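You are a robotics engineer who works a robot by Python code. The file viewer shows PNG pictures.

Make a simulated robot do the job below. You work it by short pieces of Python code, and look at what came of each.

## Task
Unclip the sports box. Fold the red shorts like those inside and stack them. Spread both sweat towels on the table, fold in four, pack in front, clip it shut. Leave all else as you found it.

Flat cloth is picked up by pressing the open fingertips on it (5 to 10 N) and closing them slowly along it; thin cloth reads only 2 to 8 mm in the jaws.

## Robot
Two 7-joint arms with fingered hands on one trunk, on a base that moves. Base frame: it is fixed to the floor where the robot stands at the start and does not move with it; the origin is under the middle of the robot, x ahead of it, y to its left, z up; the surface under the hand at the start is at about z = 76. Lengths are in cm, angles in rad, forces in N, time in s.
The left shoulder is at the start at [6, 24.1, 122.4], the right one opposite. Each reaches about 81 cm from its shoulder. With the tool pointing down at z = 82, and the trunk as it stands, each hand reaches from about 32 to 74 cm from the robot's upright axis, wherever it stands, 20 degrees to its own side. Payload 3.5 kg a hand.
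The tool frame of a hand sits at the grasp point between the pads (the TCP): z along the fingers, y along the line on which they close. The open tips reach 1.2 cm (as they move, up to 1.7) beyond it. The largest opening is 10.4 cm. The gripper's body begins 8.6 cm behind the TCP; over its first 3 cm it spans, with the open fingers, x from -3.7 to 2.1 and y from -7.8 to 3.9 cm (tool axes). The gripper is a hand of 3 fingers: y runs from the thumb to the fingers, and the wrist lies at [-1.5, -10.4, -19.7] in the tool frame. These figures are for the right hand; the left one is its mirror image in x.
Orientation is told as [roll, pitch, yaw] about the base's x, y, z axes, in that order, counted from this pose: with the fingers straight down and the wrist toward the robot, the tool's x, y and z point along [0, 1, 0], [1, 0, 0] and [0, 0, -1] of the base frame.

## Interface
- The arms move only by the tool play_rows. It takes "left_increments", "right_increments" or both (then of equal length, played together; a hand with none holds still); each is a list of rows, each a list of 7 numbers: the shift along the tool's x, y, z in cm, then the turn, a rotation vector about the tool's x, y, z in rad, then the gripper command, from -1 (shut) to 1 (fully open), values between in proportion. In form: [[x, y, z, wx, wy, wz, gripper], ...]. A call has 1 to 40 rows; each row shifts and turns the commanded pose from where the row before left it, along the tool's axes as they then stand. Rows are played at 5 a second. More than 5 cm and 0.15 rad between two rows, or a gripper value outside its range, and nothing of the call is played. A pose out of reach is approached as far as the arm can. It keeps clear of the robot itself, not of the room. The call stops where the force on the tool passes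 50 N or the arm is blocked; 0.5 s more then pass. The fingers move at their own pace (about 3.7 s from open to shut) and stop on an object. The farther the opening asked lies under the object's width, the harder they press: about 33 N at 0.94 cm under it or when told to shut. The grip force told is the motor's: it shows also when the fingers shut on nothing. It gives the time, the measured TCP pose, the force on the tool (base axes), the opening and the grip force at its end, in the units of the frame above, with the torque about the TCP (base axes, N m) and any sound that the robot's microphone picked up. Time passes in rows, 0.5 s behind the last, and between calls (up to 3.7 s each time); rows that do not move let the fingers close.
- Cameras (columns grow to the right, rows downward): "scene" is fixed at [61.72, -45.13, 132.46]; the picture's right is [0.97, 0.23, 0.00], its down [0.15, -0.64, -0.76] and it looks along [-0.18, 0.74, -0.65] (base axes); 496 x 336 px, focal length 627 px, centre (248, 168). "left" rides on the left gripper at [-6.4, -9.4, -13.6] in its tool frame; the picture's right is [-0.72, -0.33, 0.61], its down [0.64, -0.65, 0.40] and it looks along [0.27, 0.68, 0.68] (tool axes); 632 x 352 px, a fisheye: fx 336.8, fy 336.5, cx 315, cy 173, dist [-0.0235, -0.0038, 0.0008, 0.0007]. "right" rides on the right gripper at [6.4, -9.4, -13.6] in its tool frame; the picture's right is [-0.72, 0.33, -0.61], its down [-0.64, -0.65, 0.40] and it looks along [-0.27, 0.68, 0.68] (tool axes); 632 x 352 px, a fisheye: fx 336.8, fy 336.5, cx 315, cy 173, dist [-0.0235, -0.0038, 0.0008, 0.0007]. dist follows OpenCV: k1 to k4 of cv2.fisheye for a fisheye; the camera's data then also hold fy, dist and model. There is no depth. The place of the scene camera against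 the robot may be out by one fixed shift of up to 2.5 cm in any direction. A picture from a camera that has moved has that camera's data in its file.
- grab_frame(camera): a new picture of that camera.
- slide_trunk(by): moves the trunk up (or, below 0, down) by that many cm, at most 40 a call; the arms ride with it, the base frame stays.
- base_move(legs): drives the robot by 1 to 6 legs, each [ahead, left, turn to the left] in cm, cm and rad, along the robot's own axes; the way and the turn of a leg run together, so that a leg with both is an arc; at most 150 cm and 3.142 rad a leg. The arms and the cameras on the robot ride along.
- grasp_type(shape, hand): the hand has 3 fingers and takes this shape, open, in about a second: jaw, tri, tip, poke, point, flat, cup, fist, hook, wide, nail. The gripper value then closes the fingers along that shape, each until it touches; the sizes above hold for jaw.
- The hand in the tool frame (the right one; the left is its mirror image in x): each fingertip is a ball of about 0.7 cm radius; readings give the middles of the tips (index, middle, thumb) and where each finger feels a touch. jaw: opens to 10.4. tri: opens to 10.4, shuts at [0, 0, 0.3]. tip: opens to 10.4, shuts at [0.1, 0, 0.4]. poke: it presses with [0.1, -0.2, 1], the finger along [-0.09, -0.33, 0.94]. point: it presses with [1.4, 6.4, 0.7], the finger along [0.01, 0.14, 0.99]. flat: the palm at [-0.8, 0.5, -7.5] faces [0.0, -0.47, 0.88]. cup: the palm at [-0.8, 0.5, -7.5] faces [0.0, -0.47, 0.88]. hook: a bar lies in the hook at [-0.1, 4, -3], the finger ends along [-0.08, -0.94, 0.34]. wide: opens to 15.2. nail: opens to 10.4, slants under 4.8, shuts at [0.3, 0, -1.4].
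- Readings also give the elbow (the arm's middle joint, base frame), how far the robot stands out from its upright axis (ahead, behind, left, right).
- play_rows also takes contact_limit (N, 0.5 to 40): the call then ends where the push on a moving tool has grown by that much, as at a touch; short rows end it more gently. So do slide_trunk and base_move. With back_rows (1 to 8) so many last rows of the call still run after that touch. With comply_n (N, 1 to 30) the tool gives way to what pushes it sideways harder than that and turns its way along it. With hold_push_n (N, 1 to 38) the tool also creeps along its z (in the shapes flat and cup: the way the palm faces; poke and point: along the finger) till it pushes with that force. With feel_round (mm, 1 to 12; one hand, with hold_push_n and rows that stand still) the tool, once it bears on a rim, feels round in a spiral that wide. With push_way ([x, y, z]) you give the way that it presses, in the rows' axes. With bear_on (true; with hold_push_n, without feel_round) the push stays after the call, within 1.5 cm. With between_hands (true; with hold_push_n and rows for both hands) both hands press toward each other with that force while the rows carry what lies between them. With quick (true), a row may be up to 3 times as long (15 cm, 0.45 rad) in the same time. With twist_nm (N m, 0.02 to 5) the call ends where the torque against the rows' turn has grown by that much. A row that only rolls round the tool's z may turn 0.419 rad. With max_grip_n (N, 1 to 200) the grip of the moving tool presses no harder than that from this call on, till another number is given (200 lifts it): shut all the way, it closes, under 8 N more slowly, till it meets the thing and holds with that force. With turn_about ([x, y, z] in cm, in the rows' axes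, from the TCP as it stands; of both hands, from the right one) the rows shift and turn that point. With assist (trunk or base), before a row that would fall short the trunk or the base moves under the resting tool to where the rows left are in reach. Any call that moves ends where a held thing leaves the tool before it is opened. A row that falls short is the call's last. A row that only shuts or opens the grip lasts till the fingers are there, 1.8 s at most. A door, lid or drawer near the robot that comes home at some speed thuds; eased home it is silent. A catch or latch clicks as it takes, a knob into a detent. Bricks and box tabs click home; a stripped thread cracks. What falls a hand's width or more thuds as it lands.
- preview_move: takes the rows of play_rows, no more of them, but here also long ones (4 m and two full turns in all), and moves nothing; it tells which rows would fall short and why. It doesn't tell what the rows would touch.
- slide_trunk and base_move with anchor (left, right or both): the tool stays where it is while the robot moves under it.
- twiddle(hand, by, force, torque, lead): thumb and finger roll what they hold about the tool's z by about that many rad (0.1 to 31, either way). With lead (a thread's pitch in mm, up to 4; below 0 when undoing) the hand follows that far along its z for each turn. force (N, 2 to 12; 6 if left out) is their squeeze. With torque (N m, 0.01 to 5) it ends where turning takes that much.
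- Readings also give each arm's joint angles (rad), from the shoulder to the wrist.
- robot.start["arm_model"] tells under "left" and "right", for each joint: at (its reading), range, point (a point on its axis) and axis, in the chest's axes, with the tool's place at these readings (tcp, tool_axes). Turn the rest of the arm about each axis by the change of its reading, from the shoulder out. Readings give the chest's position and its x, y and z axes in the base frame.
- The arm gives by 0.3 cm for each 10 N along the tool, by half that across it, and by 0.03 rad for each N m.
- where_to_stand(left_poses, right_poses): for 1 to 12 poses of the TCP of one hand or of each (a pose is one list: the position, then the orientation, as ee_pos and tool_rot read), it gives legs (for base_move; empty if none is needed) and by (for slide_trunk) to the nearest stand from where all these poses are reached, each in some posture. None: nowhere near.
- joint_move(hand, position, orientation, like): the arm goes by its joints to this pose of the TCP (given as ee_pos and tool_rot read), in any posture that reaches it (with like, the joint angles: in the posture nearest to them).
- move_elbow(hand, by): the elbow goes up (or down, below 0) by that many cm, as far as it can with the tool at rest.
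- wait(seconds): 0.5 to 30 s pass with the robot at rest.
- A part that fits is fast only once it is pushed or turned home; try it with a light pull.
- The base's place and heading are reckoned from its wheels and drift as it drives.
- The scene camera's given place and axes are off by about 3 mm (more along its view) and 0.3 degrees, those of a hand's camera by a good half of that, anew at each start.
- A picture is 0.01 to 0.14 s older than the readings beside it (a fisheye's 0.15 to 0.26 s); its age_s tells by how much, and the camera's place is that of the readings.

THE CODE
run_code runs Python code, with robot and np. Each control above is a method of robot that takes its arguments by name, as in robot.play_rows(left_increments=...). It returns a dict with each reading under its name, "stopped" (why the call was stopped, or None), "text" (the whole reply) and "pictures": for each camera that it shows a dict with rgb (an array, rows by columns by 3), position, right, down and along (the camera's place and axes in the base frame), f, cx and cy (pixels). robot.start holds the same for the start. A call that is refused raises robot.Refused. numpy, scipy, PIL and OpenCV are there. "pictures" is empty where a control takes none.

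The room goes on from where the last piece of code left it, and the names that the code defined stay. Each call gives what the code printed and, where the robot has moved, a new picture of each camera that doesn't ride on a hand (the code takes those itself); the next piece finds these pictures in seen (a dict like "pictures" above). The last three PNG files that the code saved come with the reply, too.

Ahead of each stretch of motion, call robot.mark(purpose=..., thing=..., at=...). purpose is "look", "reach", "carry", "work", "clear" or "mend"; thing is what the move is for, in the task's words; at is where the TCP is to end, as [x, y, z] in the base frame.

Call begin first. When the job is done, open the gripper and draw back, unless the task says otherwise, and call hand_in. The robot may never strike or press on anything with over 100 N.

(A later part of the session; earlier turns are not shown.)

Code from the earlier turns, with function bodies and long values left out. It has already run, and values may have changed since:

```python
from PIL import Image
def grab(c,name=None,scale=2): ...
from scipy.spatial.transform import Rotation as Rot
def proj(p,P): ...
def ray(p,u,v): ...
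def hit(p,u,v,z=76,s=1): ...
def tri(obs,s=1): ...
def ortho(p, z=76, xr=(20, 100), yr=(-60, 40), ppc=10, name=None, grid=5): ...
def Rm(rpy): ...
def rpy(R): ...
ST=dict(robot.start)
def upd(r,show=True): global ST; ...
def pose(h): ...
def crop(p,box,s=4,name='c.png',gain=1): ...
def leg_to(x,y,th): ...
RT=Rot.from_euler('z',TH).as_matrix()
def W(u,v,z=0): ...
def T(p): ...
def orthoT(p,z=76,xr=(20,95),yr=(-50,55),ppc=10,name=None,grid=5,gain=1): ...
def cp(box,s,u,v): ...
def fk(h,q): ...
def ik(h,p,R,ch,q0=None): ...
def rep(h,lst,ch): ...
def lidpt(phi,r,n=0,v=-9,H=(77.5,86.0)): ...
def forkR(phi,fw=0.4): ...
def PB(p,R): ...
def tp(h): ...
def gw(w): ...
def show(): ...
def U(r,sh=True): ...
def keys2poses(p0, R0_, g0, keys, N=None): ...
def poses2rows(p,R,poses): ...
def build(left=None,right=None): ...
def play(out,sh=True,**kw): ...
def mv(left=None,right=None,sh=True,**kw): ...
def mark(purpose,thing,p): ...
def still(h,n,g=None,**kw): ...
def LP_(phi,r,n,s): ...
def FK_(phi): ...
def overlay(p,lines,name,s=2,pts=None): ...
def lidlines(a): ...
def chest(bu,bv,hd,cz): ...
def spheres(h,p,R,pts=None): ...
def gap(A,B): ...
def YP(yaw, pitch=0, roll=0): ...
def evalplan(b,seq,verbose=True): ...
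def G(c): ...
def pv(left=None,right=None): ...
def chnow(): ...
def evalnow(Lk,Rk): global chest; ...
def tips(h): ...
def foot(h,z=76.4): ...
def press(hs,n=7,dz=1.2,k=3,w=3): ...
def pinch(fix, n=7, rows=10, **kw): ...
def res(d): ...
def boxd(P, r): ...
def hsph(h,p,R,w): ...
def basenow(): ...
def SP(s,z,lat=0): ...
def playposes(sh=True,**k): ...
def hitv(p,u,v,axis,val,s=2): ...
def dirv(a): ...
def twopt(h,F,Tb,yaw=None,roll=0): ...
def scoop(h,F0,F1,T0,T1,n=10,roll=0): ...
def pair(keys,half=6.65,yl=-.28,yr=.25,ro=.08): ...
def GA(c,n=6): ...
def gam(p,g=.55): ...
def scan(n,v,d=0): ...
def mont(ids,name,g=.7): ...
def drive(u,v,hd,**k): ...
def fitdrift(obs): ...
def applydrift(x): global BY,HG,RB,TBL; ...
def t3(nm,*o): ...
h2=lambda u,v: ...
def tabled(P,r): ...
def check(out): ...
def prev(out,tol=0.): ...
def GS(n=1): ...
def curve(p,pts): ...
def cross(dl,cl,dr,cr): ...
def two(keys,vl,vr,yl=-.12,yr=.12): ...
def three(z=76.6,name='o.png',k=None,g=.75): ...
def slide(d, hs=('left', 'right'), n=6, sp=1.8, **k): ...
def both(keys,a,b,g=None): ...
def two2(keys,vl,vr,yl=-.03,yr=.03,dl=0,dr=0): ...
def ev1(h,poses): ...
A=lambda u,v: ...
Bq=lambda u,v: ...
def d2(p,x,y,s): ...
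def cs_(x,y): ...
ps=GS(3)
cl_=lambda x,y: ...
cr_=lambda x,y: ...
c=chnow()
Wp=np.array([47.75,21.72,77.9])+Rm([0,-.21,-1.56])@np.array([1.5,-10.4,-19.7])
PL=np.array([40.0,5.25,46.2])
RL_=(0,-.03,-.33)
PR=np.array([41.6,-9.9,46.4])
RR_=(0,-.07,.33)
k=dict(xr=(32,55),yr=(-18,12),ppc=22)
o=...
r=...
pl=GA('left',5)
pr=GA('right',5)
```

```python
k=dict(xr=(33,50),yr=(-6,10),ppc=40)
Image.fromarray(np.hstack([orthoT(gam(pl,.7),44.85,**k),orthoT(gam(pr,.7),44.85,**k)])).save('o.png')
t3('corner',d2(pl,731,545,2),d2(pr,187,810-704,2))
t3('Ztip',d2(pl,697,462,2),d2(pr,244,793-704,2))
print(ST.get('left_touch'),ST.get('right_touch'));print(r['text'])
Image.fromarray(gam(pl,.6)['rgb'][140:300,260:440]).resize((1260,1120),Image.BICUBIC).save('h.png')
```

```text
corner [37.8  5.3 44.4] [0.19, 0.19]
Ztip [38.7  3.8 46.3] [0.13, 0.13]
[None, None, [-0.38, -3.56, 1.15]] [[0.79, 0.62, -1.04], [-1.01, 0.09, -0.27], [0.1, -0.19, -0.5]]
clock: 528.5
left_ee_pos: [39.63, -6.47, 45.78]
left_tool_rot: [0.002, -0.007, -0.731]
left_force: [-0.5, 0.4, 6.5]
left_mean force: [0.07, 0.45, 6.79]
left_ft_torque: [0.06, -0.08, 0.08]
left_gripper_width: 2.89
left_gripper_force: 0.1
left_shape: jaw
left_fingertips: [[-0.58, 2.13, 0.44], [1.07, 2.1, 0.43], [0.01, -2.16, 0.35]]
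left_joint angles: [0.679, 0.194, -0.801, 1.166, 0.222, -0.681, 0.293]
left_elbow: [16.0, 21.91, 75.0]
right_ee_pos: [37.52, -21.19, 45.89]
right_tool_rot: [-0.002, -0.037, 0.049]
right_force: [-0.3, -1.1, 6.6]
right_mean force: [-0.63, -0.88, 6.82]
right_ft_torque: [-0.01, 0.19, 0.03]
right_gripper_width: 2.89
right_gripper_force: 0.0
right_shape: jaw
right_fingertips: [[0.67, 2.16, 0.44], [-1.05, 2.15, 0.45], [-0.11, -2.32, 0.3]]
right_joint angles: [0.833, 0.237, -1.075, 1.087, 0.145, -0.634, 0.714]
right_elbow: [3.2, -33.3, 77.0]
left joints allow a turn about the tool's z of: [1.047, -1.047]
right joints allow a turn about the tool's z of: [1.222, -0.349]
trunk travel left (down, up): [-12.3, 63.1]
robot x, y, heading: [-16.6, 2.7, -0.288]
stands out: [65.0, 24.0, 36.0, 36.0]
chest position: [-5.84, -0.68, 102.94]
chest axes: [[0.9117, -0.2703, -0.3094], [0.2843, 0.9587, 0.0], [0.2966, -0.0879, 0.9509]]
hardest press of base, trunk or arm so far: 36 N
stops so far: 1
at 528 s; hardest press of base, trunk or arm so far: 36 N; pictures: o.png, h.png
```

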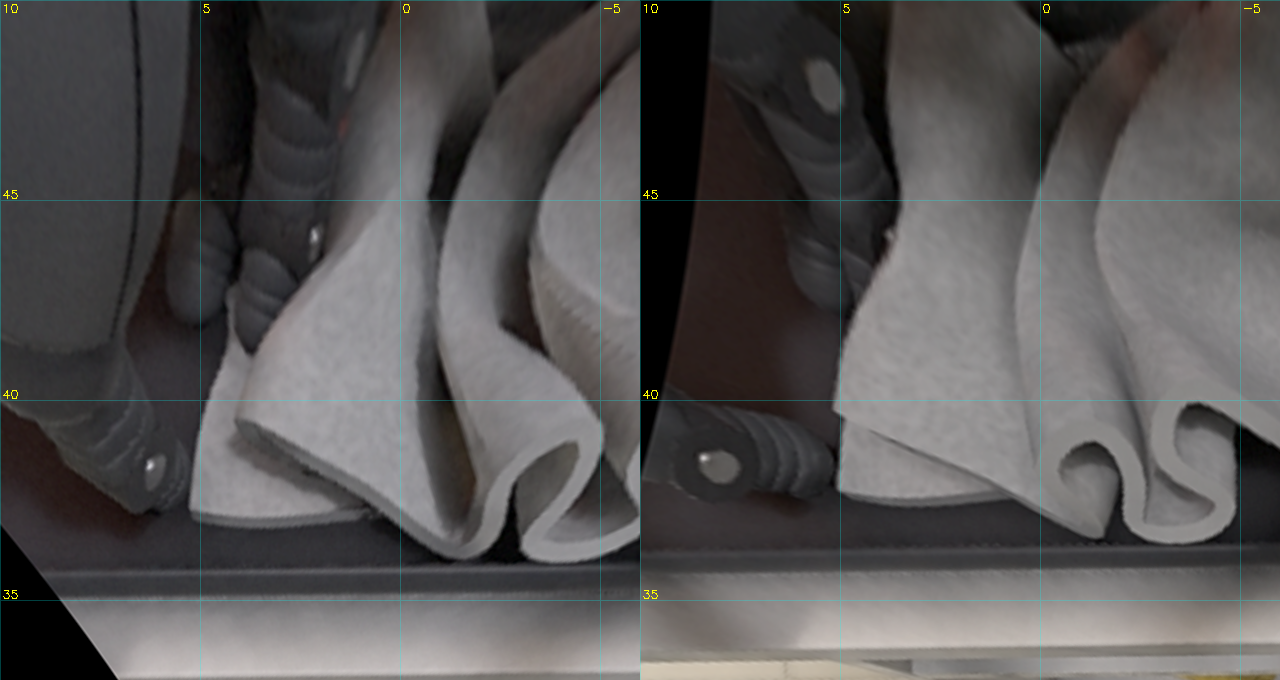

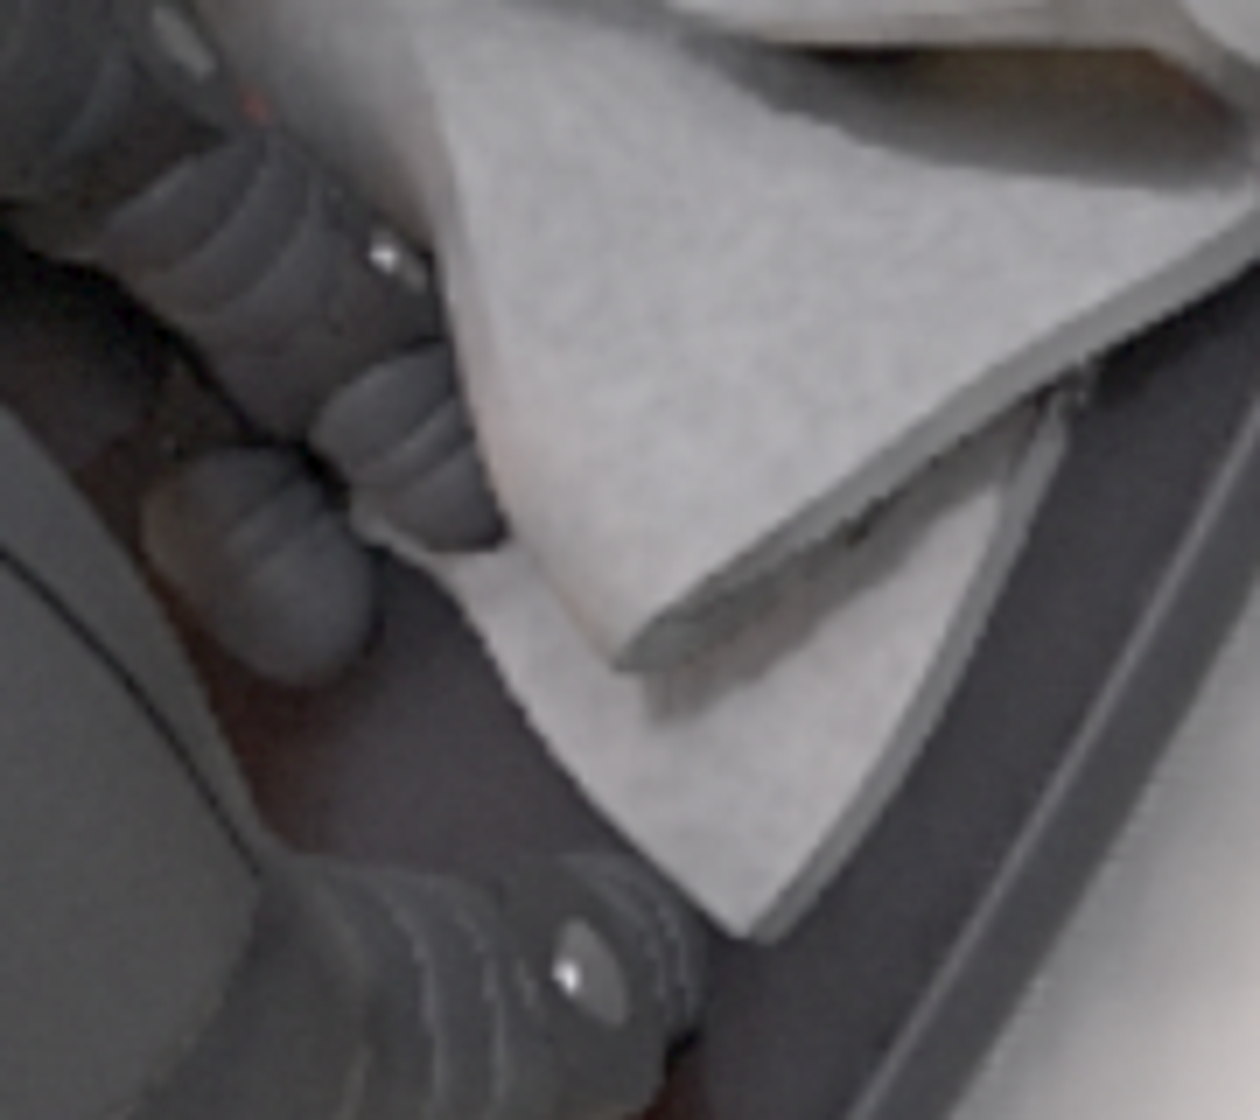

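```python
mark('reach','white sweat towel',PR)
r=pinch({'right':0},6,rows=6,max_grip_n=15)
print(tips('left').round(1),tips('right').round(1))
pl=GA('left',3);pr=GA('right',3)
Image.fromarray(np.vstack([gam(pl,.7)['rgb'],gam(pr,.7)['rgb']])).resize((1264,1408),Image.LANCZOS).save('h.png')
o=build(right=[(3,(41,-10.5,48),(0,-.25,.3),-1),(7,(38,-17,52),(0,-.4,.2),-1),(13,(33,-28,53.5),(0,-.4,.1),-1)])
ok=prev(o)
```

```text
t 531.4 stopped: None
  left [39.88  4.89 45.81] [-0.   -0.01 -0.45] F [-1.4 -0.3  6.8] w 2.85 gf 0.0
  right [42.04 -9.81 45.76] [-0.   -0.04  0.33] F [0.4 0.  5.9] w 1.0 gf 14.7
  | left_mean force: [-1.48, 0.22, 6.49]
  | right_mean force: [0.68, 0.18, 5.56]
  | right joints allow a turn about the tool's z of: [1.222, -0.349]
  | hardest press of base, trunk or arm so far: 36 N
  | stops so far: 1
[[41.7  3.4 45.4]
 [42.2  4.9 45.4]
 [37.9  5.8 45.4]] [[ 42.7  -8.9  45.5]
 [ 43.4 -10.5  45.6]
 [ 41.1  -9.9  45.6]]
CHECK right box 8.7 (row 0 part 13) table 4.1 (row 0 part 13);  hands 6.7 (row 0)
PREVIEW 13 every row is in reach
at 531 s; hardest press of base, trunk or arm so far: 36 N; pictures: scene, h.png
```

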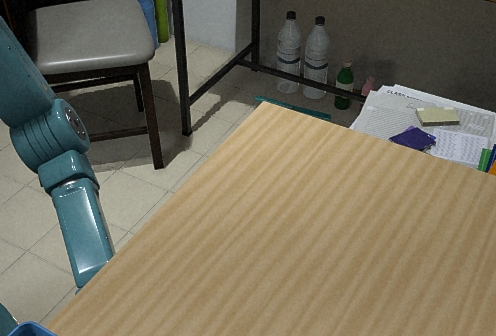

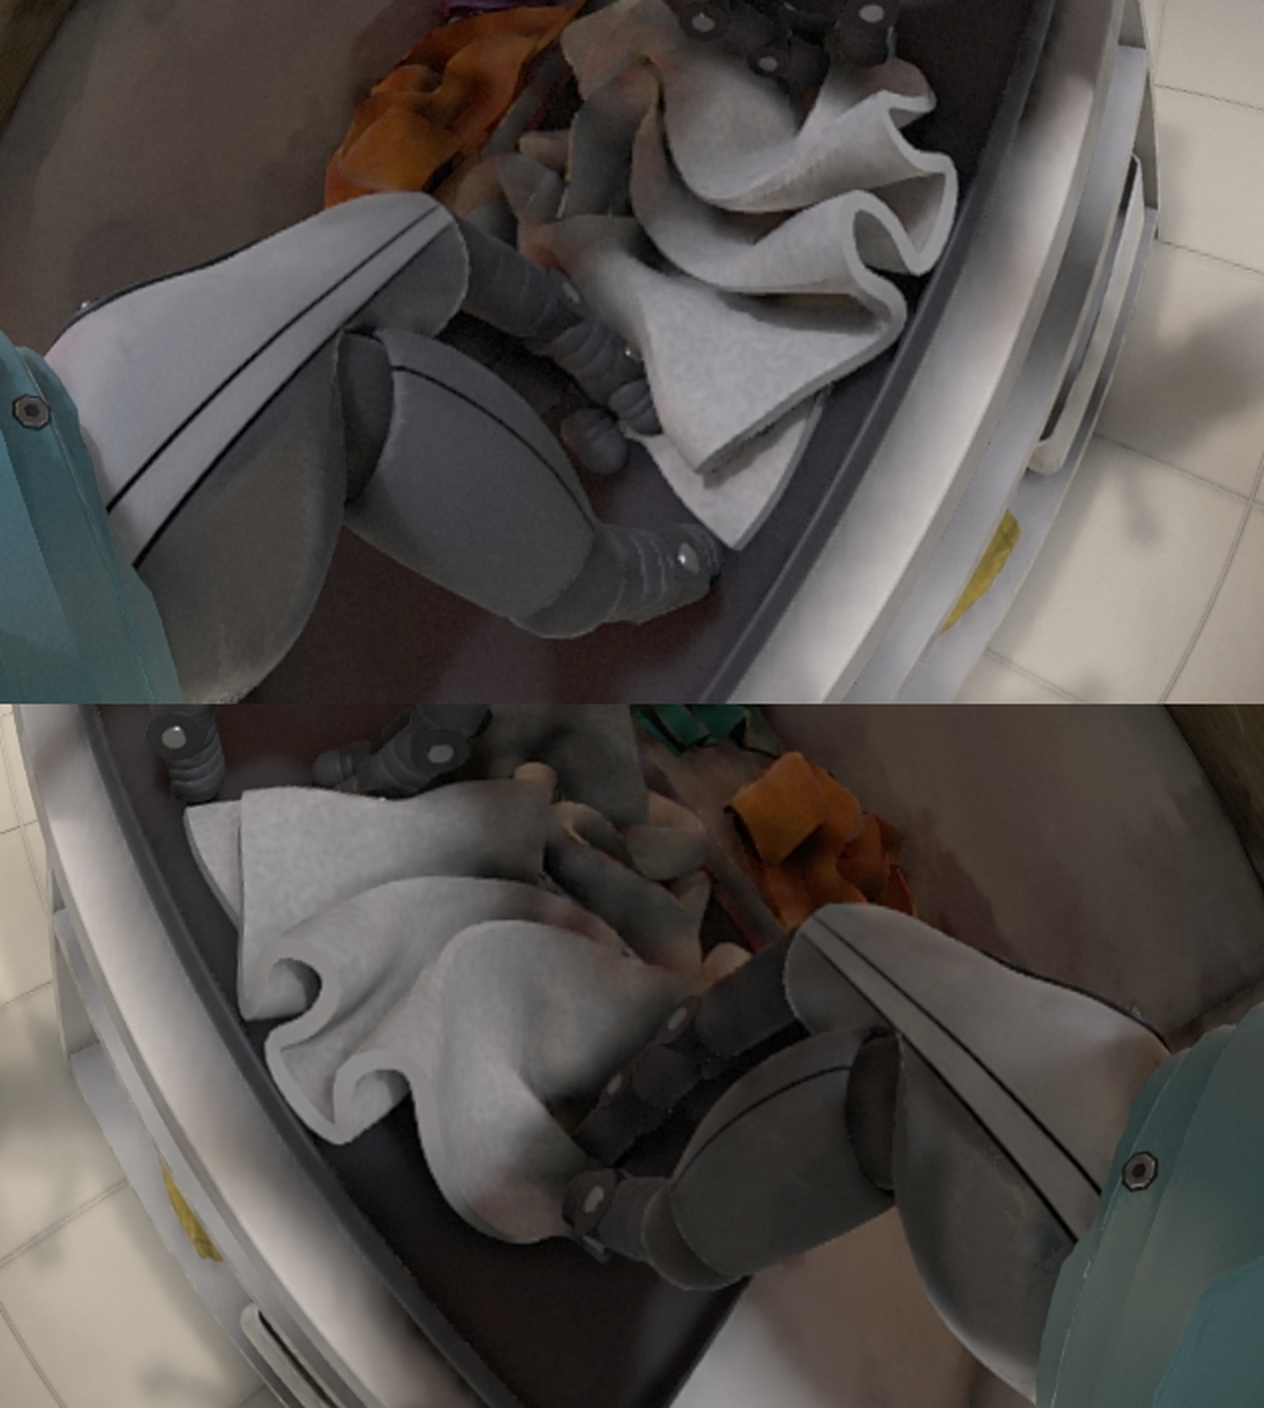

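```python
mark('work','white sweat towel',(36.5,-27.5,52))
o=build(right=[(3,(41.3,-10.8,48),(0,-.25,.3),-1),(7,(39,-17,51),(0,-.36,.15),-1),(13,(36.5,-27.5,52),(0,-.38,0),-1)])
c=chnow();P,RRr=tp('right');q=np.array(ST['right_joint angles'])
for row in o['right']:
    P=P+RRr@np.array(row[:3]);RRr=RRr@Rot.from_rotvec(row[3:6]).as_matrix();q,e,pts=ik('right',P,RRr,c,q);S=spheres('right',P,RRr,pts)
print(P.round(1),pts[5].round(1),pts[3].round(0),tabled(S[:,:3],S[:,3]).min().round(1))
if prev(o): r=play(o)
pl=GA('left',3);pr=GA('right',3)
Image.fromarray(np.vstack([gam(pl,.7)['rgb'],gam(pr,.7)['rgb']])).resize((1264,1408),Image.LANCZOS).save('h.png')
```

```text
[ 36.5 -27.5  52. ] [ 19.5 -29.   66.5] [ -4. -41.  76.] 8.5
CHECK right box 8.7 (row 0 part 13) table 4.1 (row 0 part 13);  hands 6.8 (row 0)
PREVIEW 13 every row is in reach
t 534.5 stopped: None
  left [39.92  4.86 45.82] [ 0.   -0.01 -0.45] F [-1.2 -0.8  6.8] w 2.81 gf 0.1
  right [ 36.38 -27.59  51.85] [-0.   -0.38 -0.  ] F [ 1.1  0.2 -1.1] w 0.96 gf 15.0
  | right joints allow a turn about the tool's z of: [1.396, -5.411]
  | hardest press of base, trunk or arm so far: 36 N
  | stops so far: 1
at 535 s; hardest press of base, trunk or arm so far: 36 N; pictures: scene, h.png
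```

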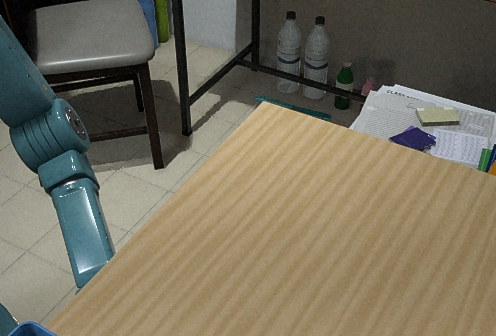

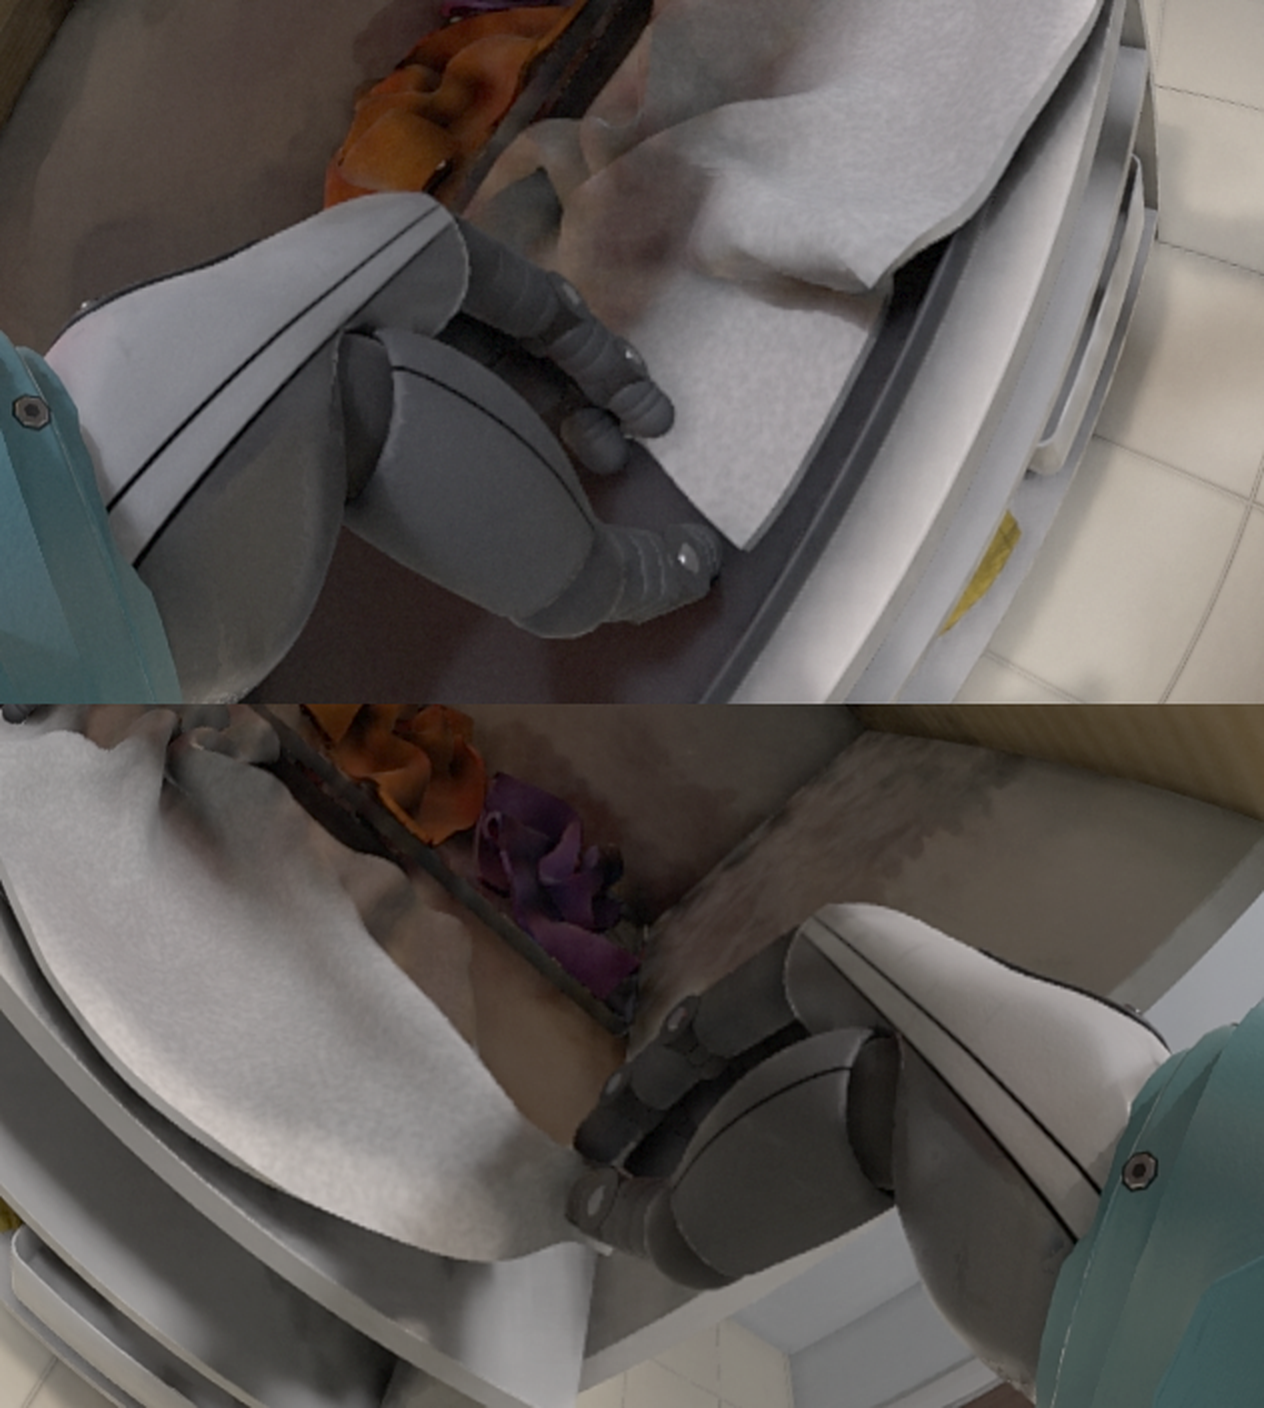

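```python
mark('reach','white sweat towel',(39.95,3.05,45.8))
o=build(left=[(2,(39.9,4.7,46.9),(0,0,-.45),gw(2.9)),(4,(39.95,3.2,46.8),(0,0,-.45),gw(2.9)),(6,(39.95,3.05,46.1),(0,0,-.45),gw(2.9))])
if prev(o):
    r=play(o)
    r=press(['left'],6,dz=.35,k=2,w=3)
print(tips('left').round(1))
pl=GA('left',3)
Image.fromarray(gam(pl,.7)['rgb']).resize((1264,704),Image.LANCZOS).save('h.png')
```

```text
CHECK left box 12.9 (row 3 part 13) table 2.1 (row 1 part 13);  hands 19.1 (row 5)
PREVIEW 6 every row is in reach
t 536.1 stopped: None
  left [39.89  3.12 45.91] [ 0.    0.01 -0.45] F [-1.   0.7  2.8] w 2.96 gf 0.1
  right [ 36.41 -27.6   51.83] [-0.   -0.37 -0.  ] F [ 1.   0.3 -0.5] w 0.96 gf 14.7
  | left joints allow a turn about the tool's z of: [1.047, -1.047]
  | hardest press of base, trunk or arm so far: 36 N
  | stops so far: 1
t 537.7 stopped: None
  left [39.87  3.04 45.85] [ 0.    0.01 -0.45] F [-1.2 -0.5  5.3] w 3.11 gf 0.0
  right [ 36.39 -27.6   51.82] [-0.   -0.37 -0.  ] F [ 1.1  0.2 -0.8] w 0.96 gf 15.1
  | left_mean force: [-0.78, 0.5, 7.34]
  | right_mean force: [1.14, -0.02, -0.85]
  | left joints allow a turn about the tool's z of: [1.047, -1.047]
  | hardest press of base, trunk or arm so far: 36 N
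  | stops so far: 1
[[41.6  1.6 45.4]
 [42.4  3.1 45.4]
 [37.8  4.1 45.6]]
at 538 s; hardest press of base, trunk or arm so far: 36 N; pictures: scene, h.png
```

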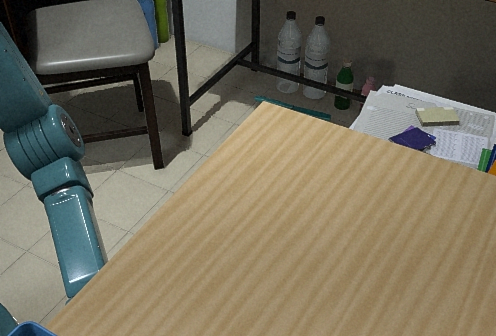

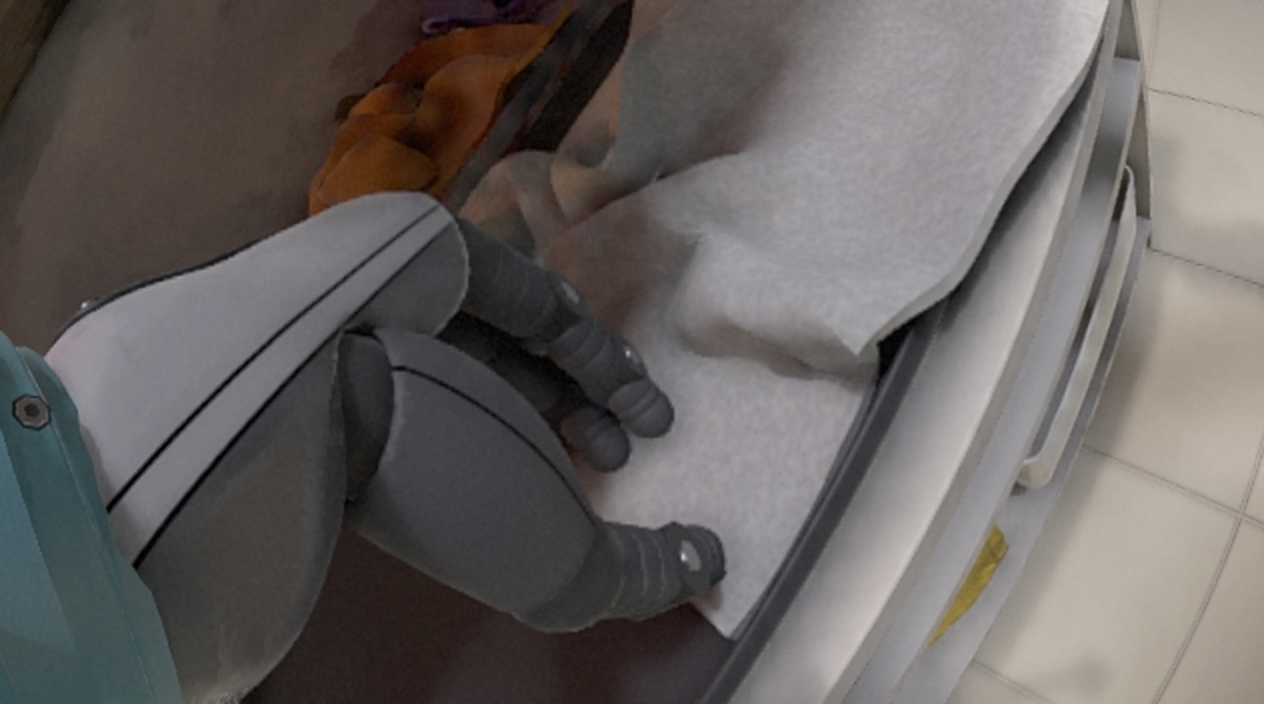

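```python
r=pinch({'left':0},6,rows=6,max_grip_n=15)
mark('carry','white sweat towel',(25,15,65))
o=build(left=[(3,(39.2,3.6,48.3),(0,-.24,-.4),-1),(7,(35.5,7,53.5),(0,-.42,-.25),-1),(14,(25,15,65),(0,-.45,-.1),-1)],right=[(3,(36,-27.5,52.5),(0,-.38,0),-1),(7,(34,-25.5,55),(0,-.44,.03),-1),(14,(25,-18.7,65),(0,-.45,.1),-1)])
ok=prev(o)
if ok and ST['left_gripper_width']>.45: r=play(o)
pl=GA('left',2);pr=GA('right',2)
Image.fromarray(np.vstack([gam(pl,.7)['rgb'],gam(pr,.7)['rgb']])).resize((1264,1408),Image.LANCZOS).save('h.png')
```

```text
t 540.1 stopped: None
  left [39.96  3.04 45.71] [ 0.    0.   -0.45] F [-0.3 -1.6  6.5] w 0.85 gf 15.1
  right [ 36.39 -27.6   51.82] [-0.   -0.37 -0.  ] F [ 0.9  0.2 -0.7] w 0.96 gf 15.0
  | left_mean force: [-0.12, -0.86, 5.46]
  | right_mean force: [1.15, -0.04, -0.81]
  | left joints allow a turn about the tool's z of: [1.047, -1.047]
  | hardest press of base, trunk or arm so far: 36 N
  | stops so far: 1
CHECK left box 14.8 (row 0 part 13) table 4.0 (row 0 part 13); right box 10.5 (row 9 part 9) table 5.3 (row 9 part 9);  hands 19.3 (row 0)
PREVIEW 14 every row is in reach
t 544.0 stopped: None
  left [24.86 15.1  64.78] [ 0.   -0.45 -0.1 ] F [ 0.9 -1.7  0.8] w 0.55 gf 15.1
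  right [ 25.1  -18.75  65.07] [ 0.   -0.45  0.1 ] F [ 1.2 -0.2 -1. ] w 0.96 gf 15.1
  | left joints allow a turn about the tool's z of: [5.411, -0.349]
  | right joints allow a turn about the tool's z of: [0.873, -5.411]
  | hardest press of base, trunk or arm so far: 36 N
  | stops so far: 1
at 546 s; hardest press of base, trunk or arm so far: 36 N; pictures: scene, h.png
```

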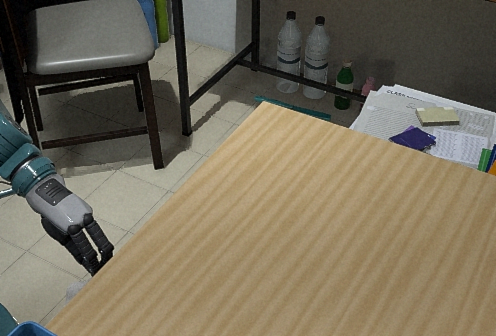

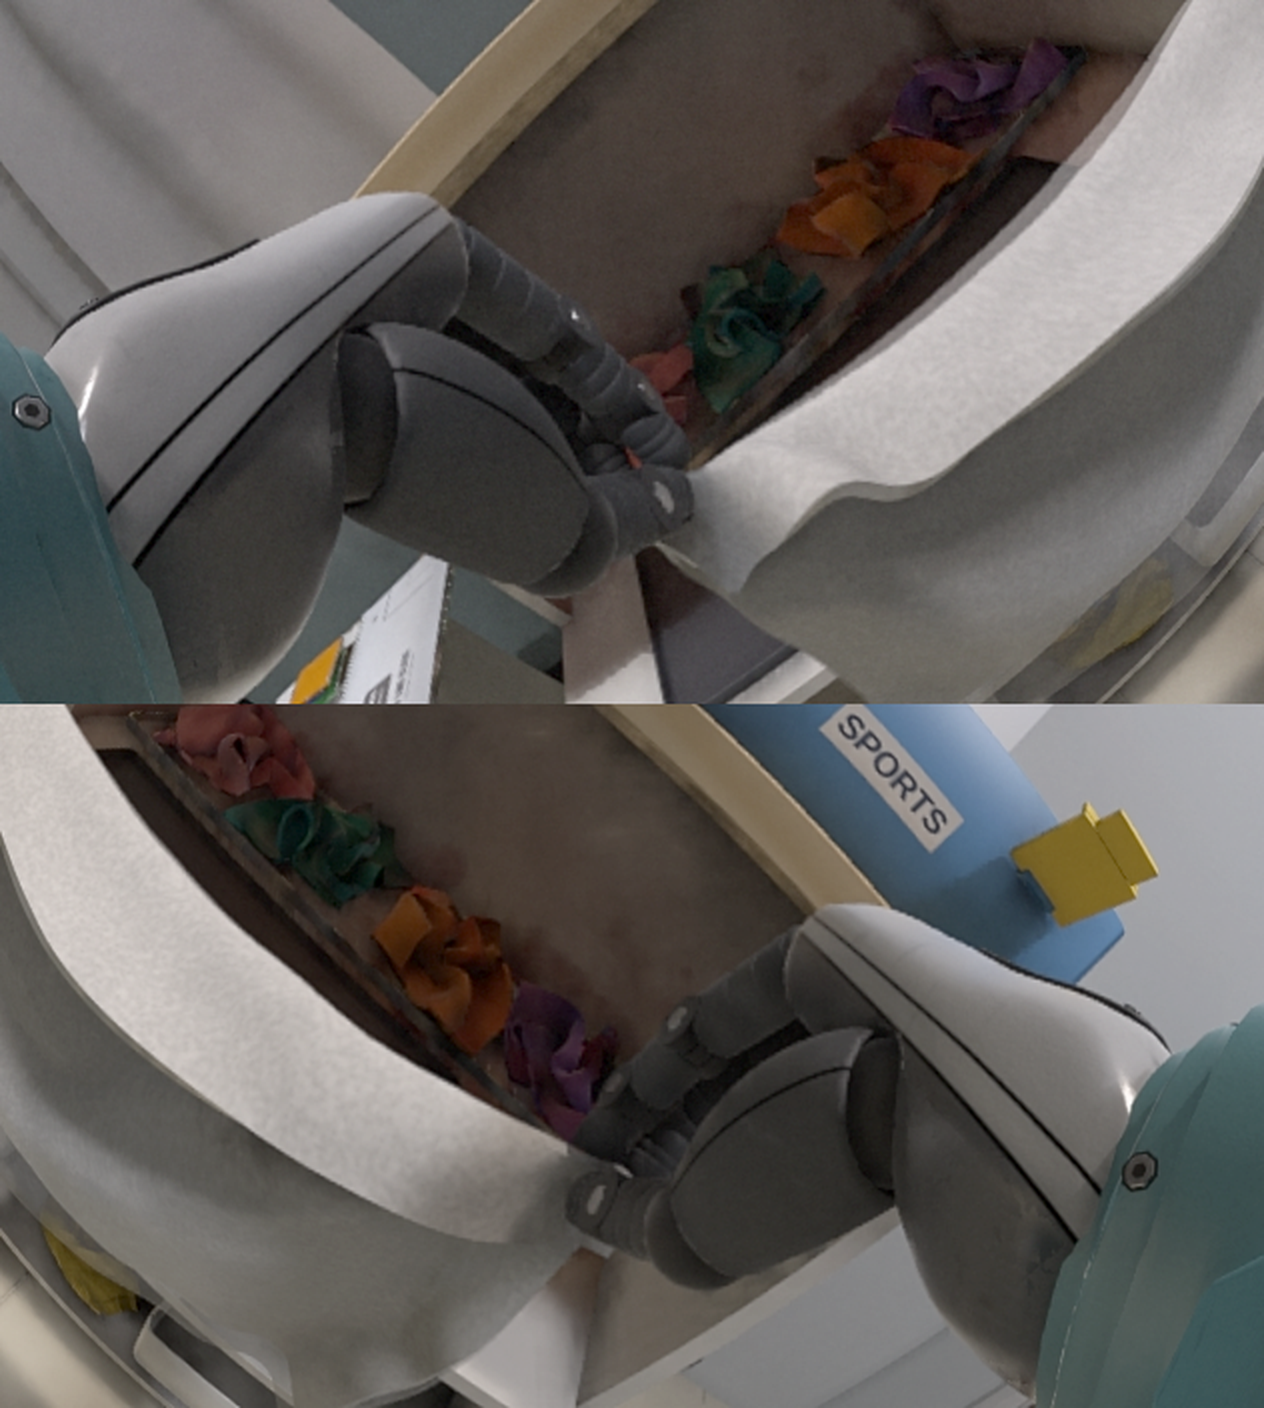

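```python
mark('carry','white sweat towel',(52,38.5,113))
r=U(robot.slide_trunk(by=22))
o=build(left=[(10,(28,14.4,112.5),(0,-.6,-.1),-1)],right=[(10,(28,-18.4,112.5),(0,-.6,.1),-1)])
if prev(o) and not r['stopped']:
    r=play(o)
pl=GA('left',1);pr=GA('right',1)
Image.fromarray(np.vstack([gam(pl,.8)['rgb'],gam(pr,.8)['rgb']])).resize((1264,1408),Image.LANCZOS).save('h.png')
```

```text
t 549.1 stopped: None
  left [24.82 15.06 86.65] [ 0.   -0.44 -0.1 ] F [-0.2 -1.5 -0.2] w 0.55 gf 15.2
  right [ 25.09 -18.69  86.94] [-0.   -0.45  0.1 ] F [ 1.9  0.  -0.9] w 0.96 gf 15.3
  | hardest press of base, trunk or arm so far: 36 N
  | stops so far: 1
CHECK left box 22.0 (row 0 part 0) table 17.3 (row 0 part 4); right box 7.4 (row 0 part 1) table 17.4 (row 0 part 4);  hands 18.8 (row 9)
PREVIEW 10 left hand would fall short: row 5, 6, 7, 8, 9, 10 (row 5: joint 4 at its end (1 is at the shoulder); short by 0.5 cm and 0.0 rad; the last pose is in reach with the trunk moved by 10.0 cm; with assist the robot looks for a place from which the rows are in reach)
right hand would fall short: row 6, 7, 8, 9, 10 (row 6: joint 4 at its end (1 is at the shoulder); short by 2.4 cm and 0.017 rad; the last pose is in reach with the trunk moved by 10.0 cm; with assist the robot looks for a place from which the rows are in reach)
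at 550 s; hardest press of base, trunk or arm so far: 36 N; pictures: scene, h.png
```

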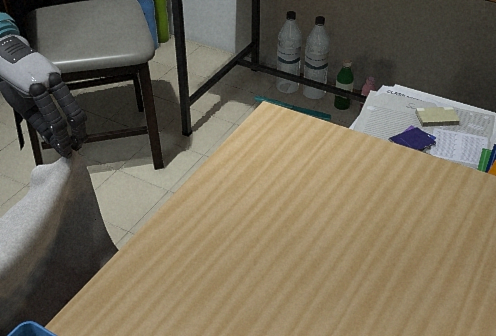

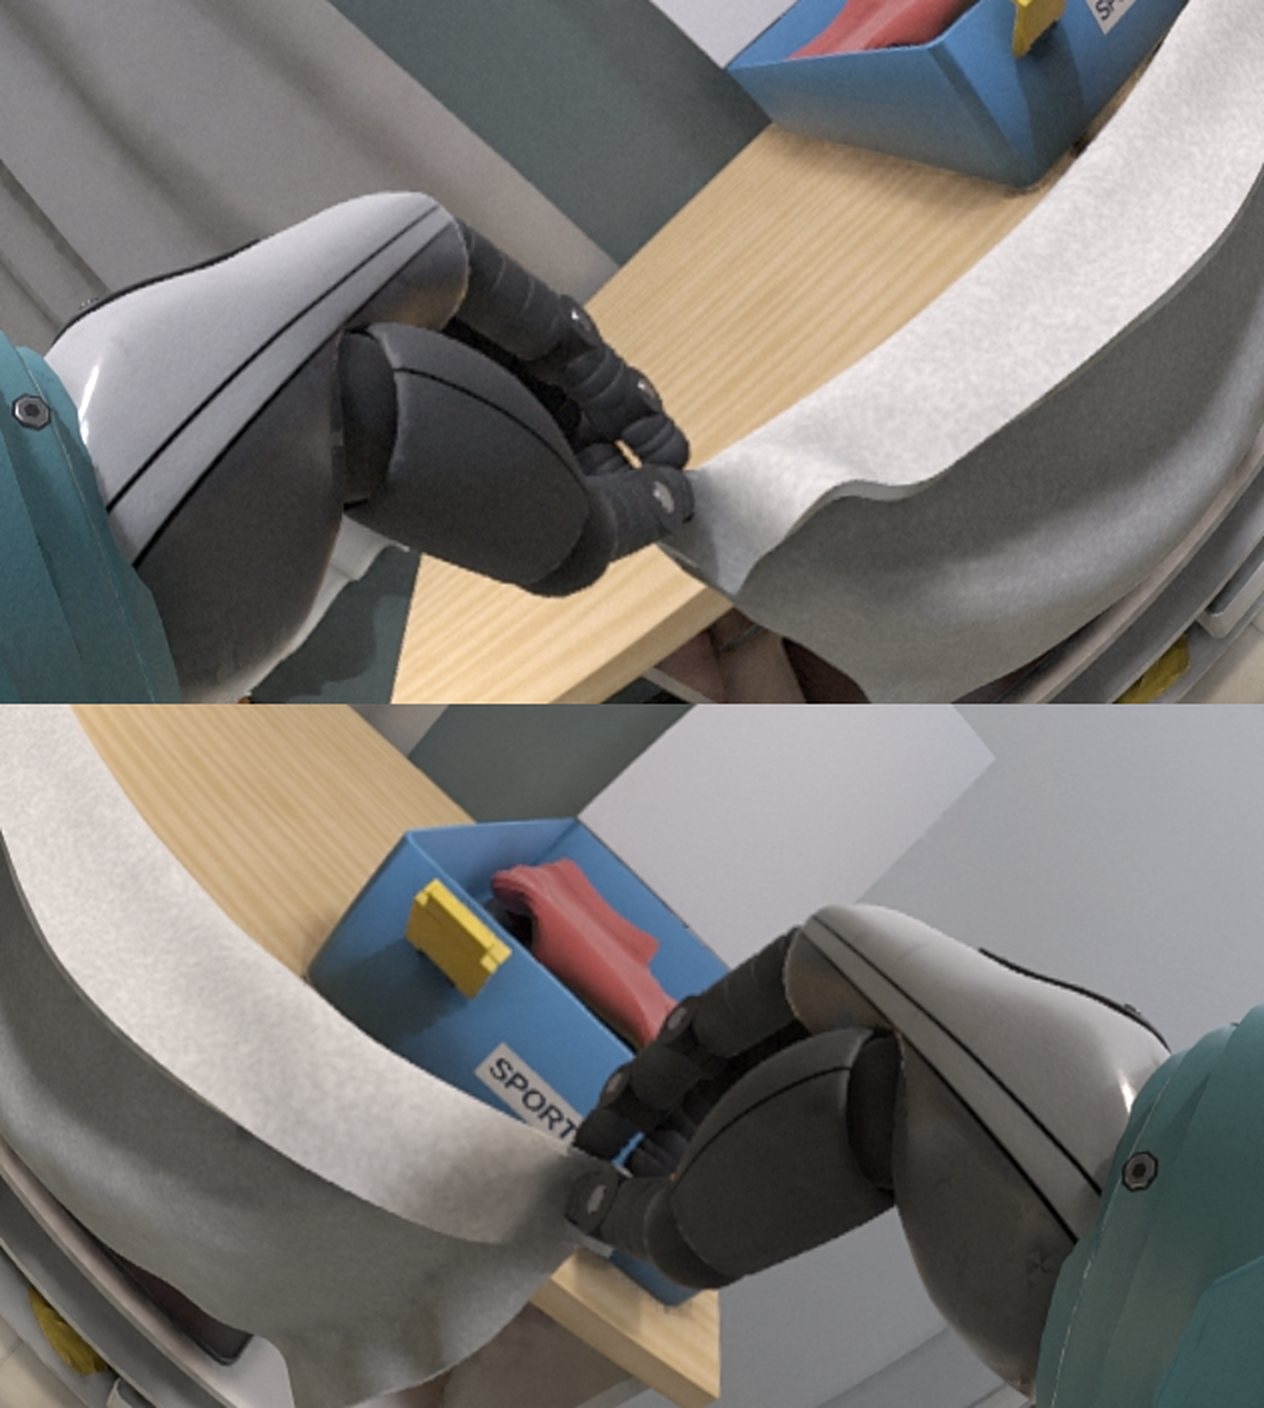

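```python
mark('carry','white sweat towel',(63,38.5,105))
r=drive(-15,22,0)
pL=tp('left')[0];pR=tp('right')[0];print(pL,pR)
vl,vr=38.5,5.7
o=build(left=[(4,(31,vl,94),(0,-.45,-.1),-1),(8,(38,vl,101.5),(0,-.5,-.08),-1),(12,(48,vl,105.5),(0,-.55,-.05),-1)],right=[(4,(31,vr,94),(0,-.45,.1),-1),(8,(38,vr,101.5),(0,-.5,.08),-1),(12,(48,vr,105.5),(0,-.55,.05),-1)])
if prev(o):
    r=play(o)
    if not r['stopped']: r=drive(3,22,0)
pl=GA('left',1);pr=GA('right',1)
Image.fromarray(np.vstack([gam(pl,.8)['rgb'],gam(pr,.8)['rgb']])).resize((1264,1408),Image.LANCZOS).save('h.png')
```

```text
t 552.5 stopped: None
  left [26.75 39.08 86.75] [ 0.   -0.45 -0.1 ] F [ 0.5 -0.3  0.1] w 0.55 gf 14.7
  right [26.93  5.32 87.03] [ 0.   -0.45  0.1 ] F [ 0.7  0.4 -0.5] w 0.96 gf 15.3
  | hardest press of base, trunk or arm so far: 36 N
  | stops so far: 1
base [-1.467e+01  2.152e+01 -1.000e-02]
[26.75115413 39.08110864 86.75      ] [26.92850557  5.31834444 87.03      ]
CHECK left box 42.8 (row 2 part 0) table 15.6 (row 0 part 5); right box 12.1 (row 0 part 1) table 15.7 (row 0 part 5);  hands 17.0 (row 11)
PREVIEW 12 every row is in reach
t 555.8 stopped: None
  left [ 47.98  38.44 105.56] [ 0.   -0.55 -0.05] F [-0.4 -0.1  0. ] w 0.55 gf 14.6
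  right [ 47.95   5.74 105.48] [-0.   -0.55  0.05] F [ 0.9 -0.2 -1. ] w 0.96 gf 14.5
  | left joints allow a turn about the tool's z of: [3.665, -1.222]
  | right joints allow a turn about the tool's z of: [3.142, -3.665]
  | hardest press of base, trunk or arm so far: 36 N
  | stops so far: 1
t 557.8 stopped: None
  left [ 65.65  39.43 105.45] [ 0.   -0.55 -0.04] F [-0.4 -0.9  1.2] w 0.55 gf 15.1
  right [ 65.91   6.65 105.5 ] [-0.   -0.55  0.06] F [ 1.2  0.2 -1.2] w 0.96 gf 14.5
  | hardest press of base, trunk or arm so far: 36 N
  | stops so far: 1
base [ 3.2  22.46 -0.  ]
at 559 s; hardest press of base, trunk or arm so far: 36 N; pictures: scene, h.png
```

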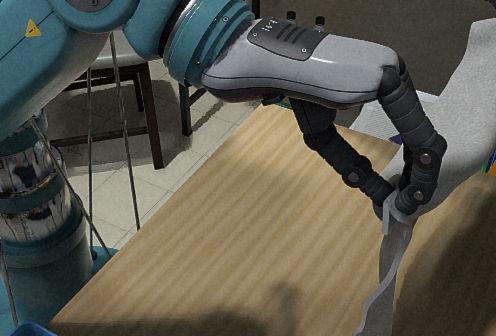

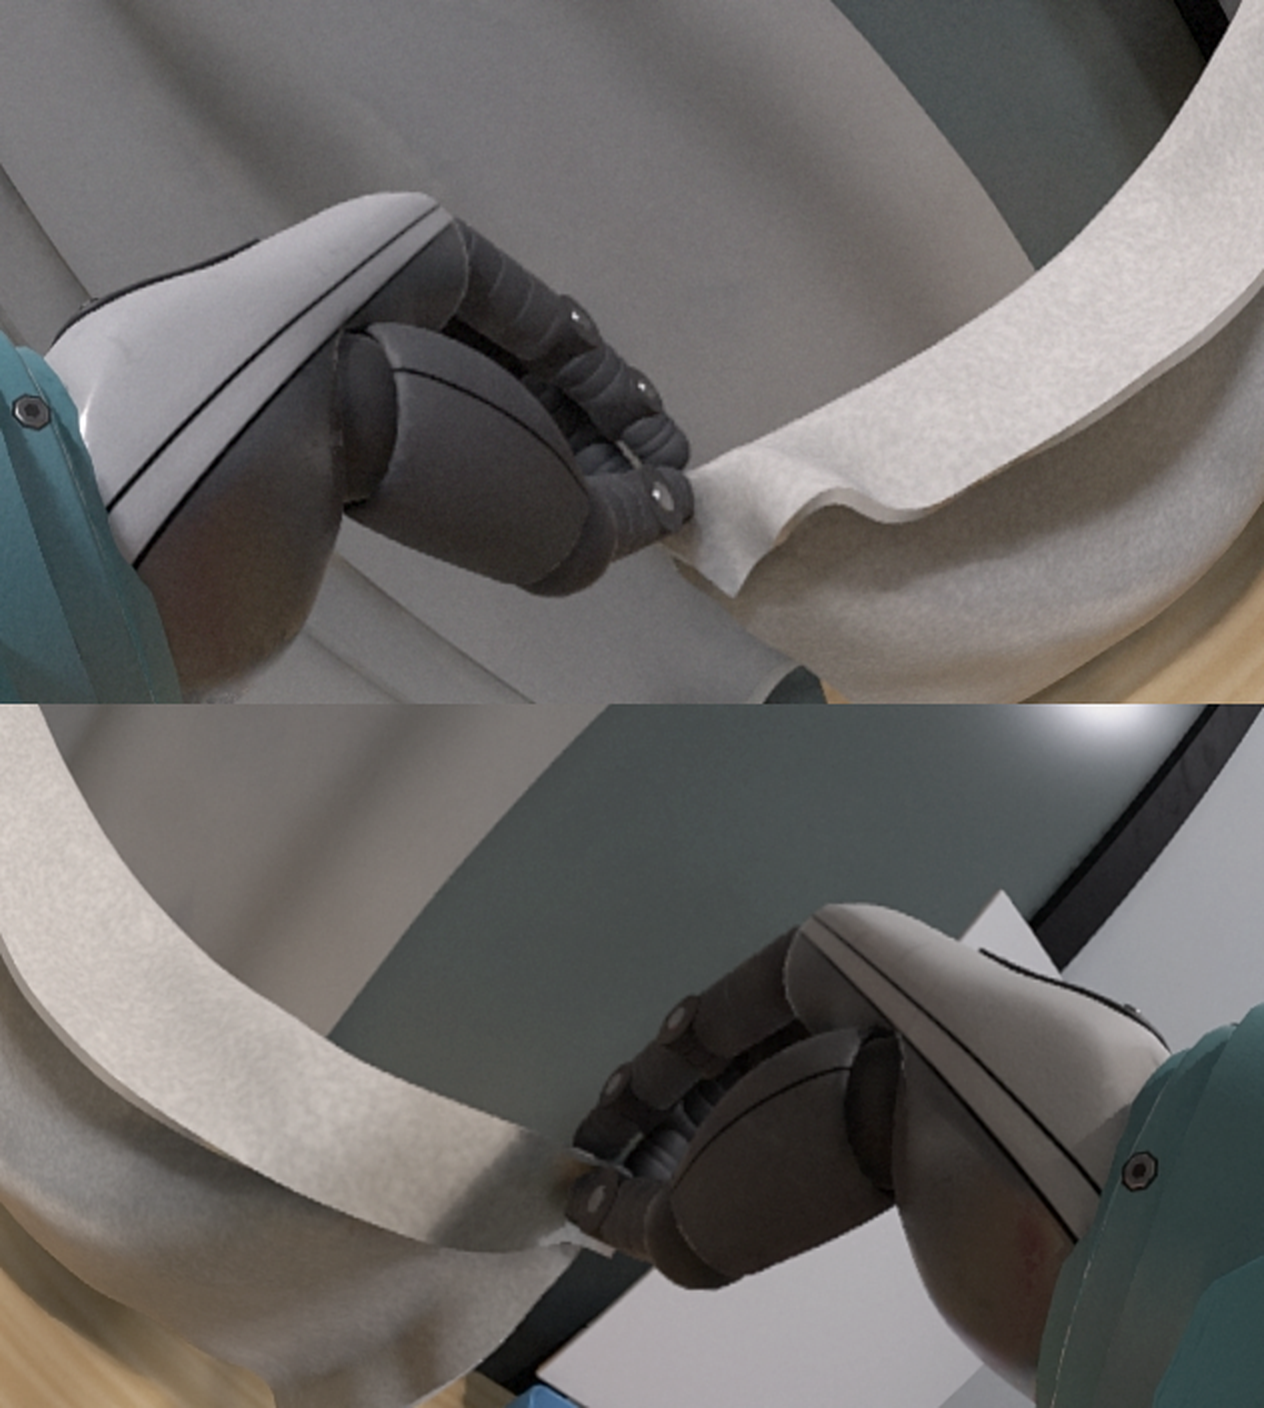

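```python
mark('work','white sweat towel',(45.3,39.9,79.4))
K=[(4,69,102,-.55,39.5,6.5),(8,66,97.8,-.55,39.6,6.4),(13,58,91.5,-.5,39.7,6.2),(18,50,86.3,-.3,39.8,6.0),(23,43.3,83.3,0,39.9,5.8),(25,43.6,81.4,.08,39.9,5.7),(28,45.1,79.3,.08,39.9,5.6)]
o=build(left=[(t,(u,a,z),(0,p,-.05),-1) for t,u,z,p,a,b in K],right=[(t,(u,b,z),(0,p,.05),-1) for t,u,z,p,a,b in K])
if prev(o): r=play(o)
pl=GA('left',2);pr=GA('right',2);ps=GS(3)
Image.fromarray(np.vstack([gam(pl,.9)['rgb'],gam(pr,.9)['rgb']])).resize((1264,1408),Image.LANCZOS).save('h.png')
Image.fromarray(ps['rgb']).resize((1488,1008),Image.LANCZOS).save('s.png')
```

```text
CHECK left box 37.2 (row 27 part 14) table 4.9 (row 27 part 3); right box 7.1 (row 27 part 10) table 4.9 (row 27 part 3);  hands 17.1 (row 0)
PREVIEW 28 every row is in reach
t 565.3 stopped: None
  left [45.04 39.91 79.34] [-0.    0.08 -0.05] F [-0.7  0.8  0.3] w 0.22 gf 15.4
  right [45.09  5.65 79.34] [-0.    0.08  0.05] F [0.2 0.4 0.6] w 0.89 gf 15.0
  | left joints allow a turn about the tool's z of: [3.665, -0.698]
  | right joints allow a turn about the tool's z of: [0.873, -3.665]
  | hardest press of base, trunk or arm so far: 36 N
  | stops so far: 1
at 565 s; hardest press of base, trunk or arm so far: 36 N; pictures: scene, h.png, s.png
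```

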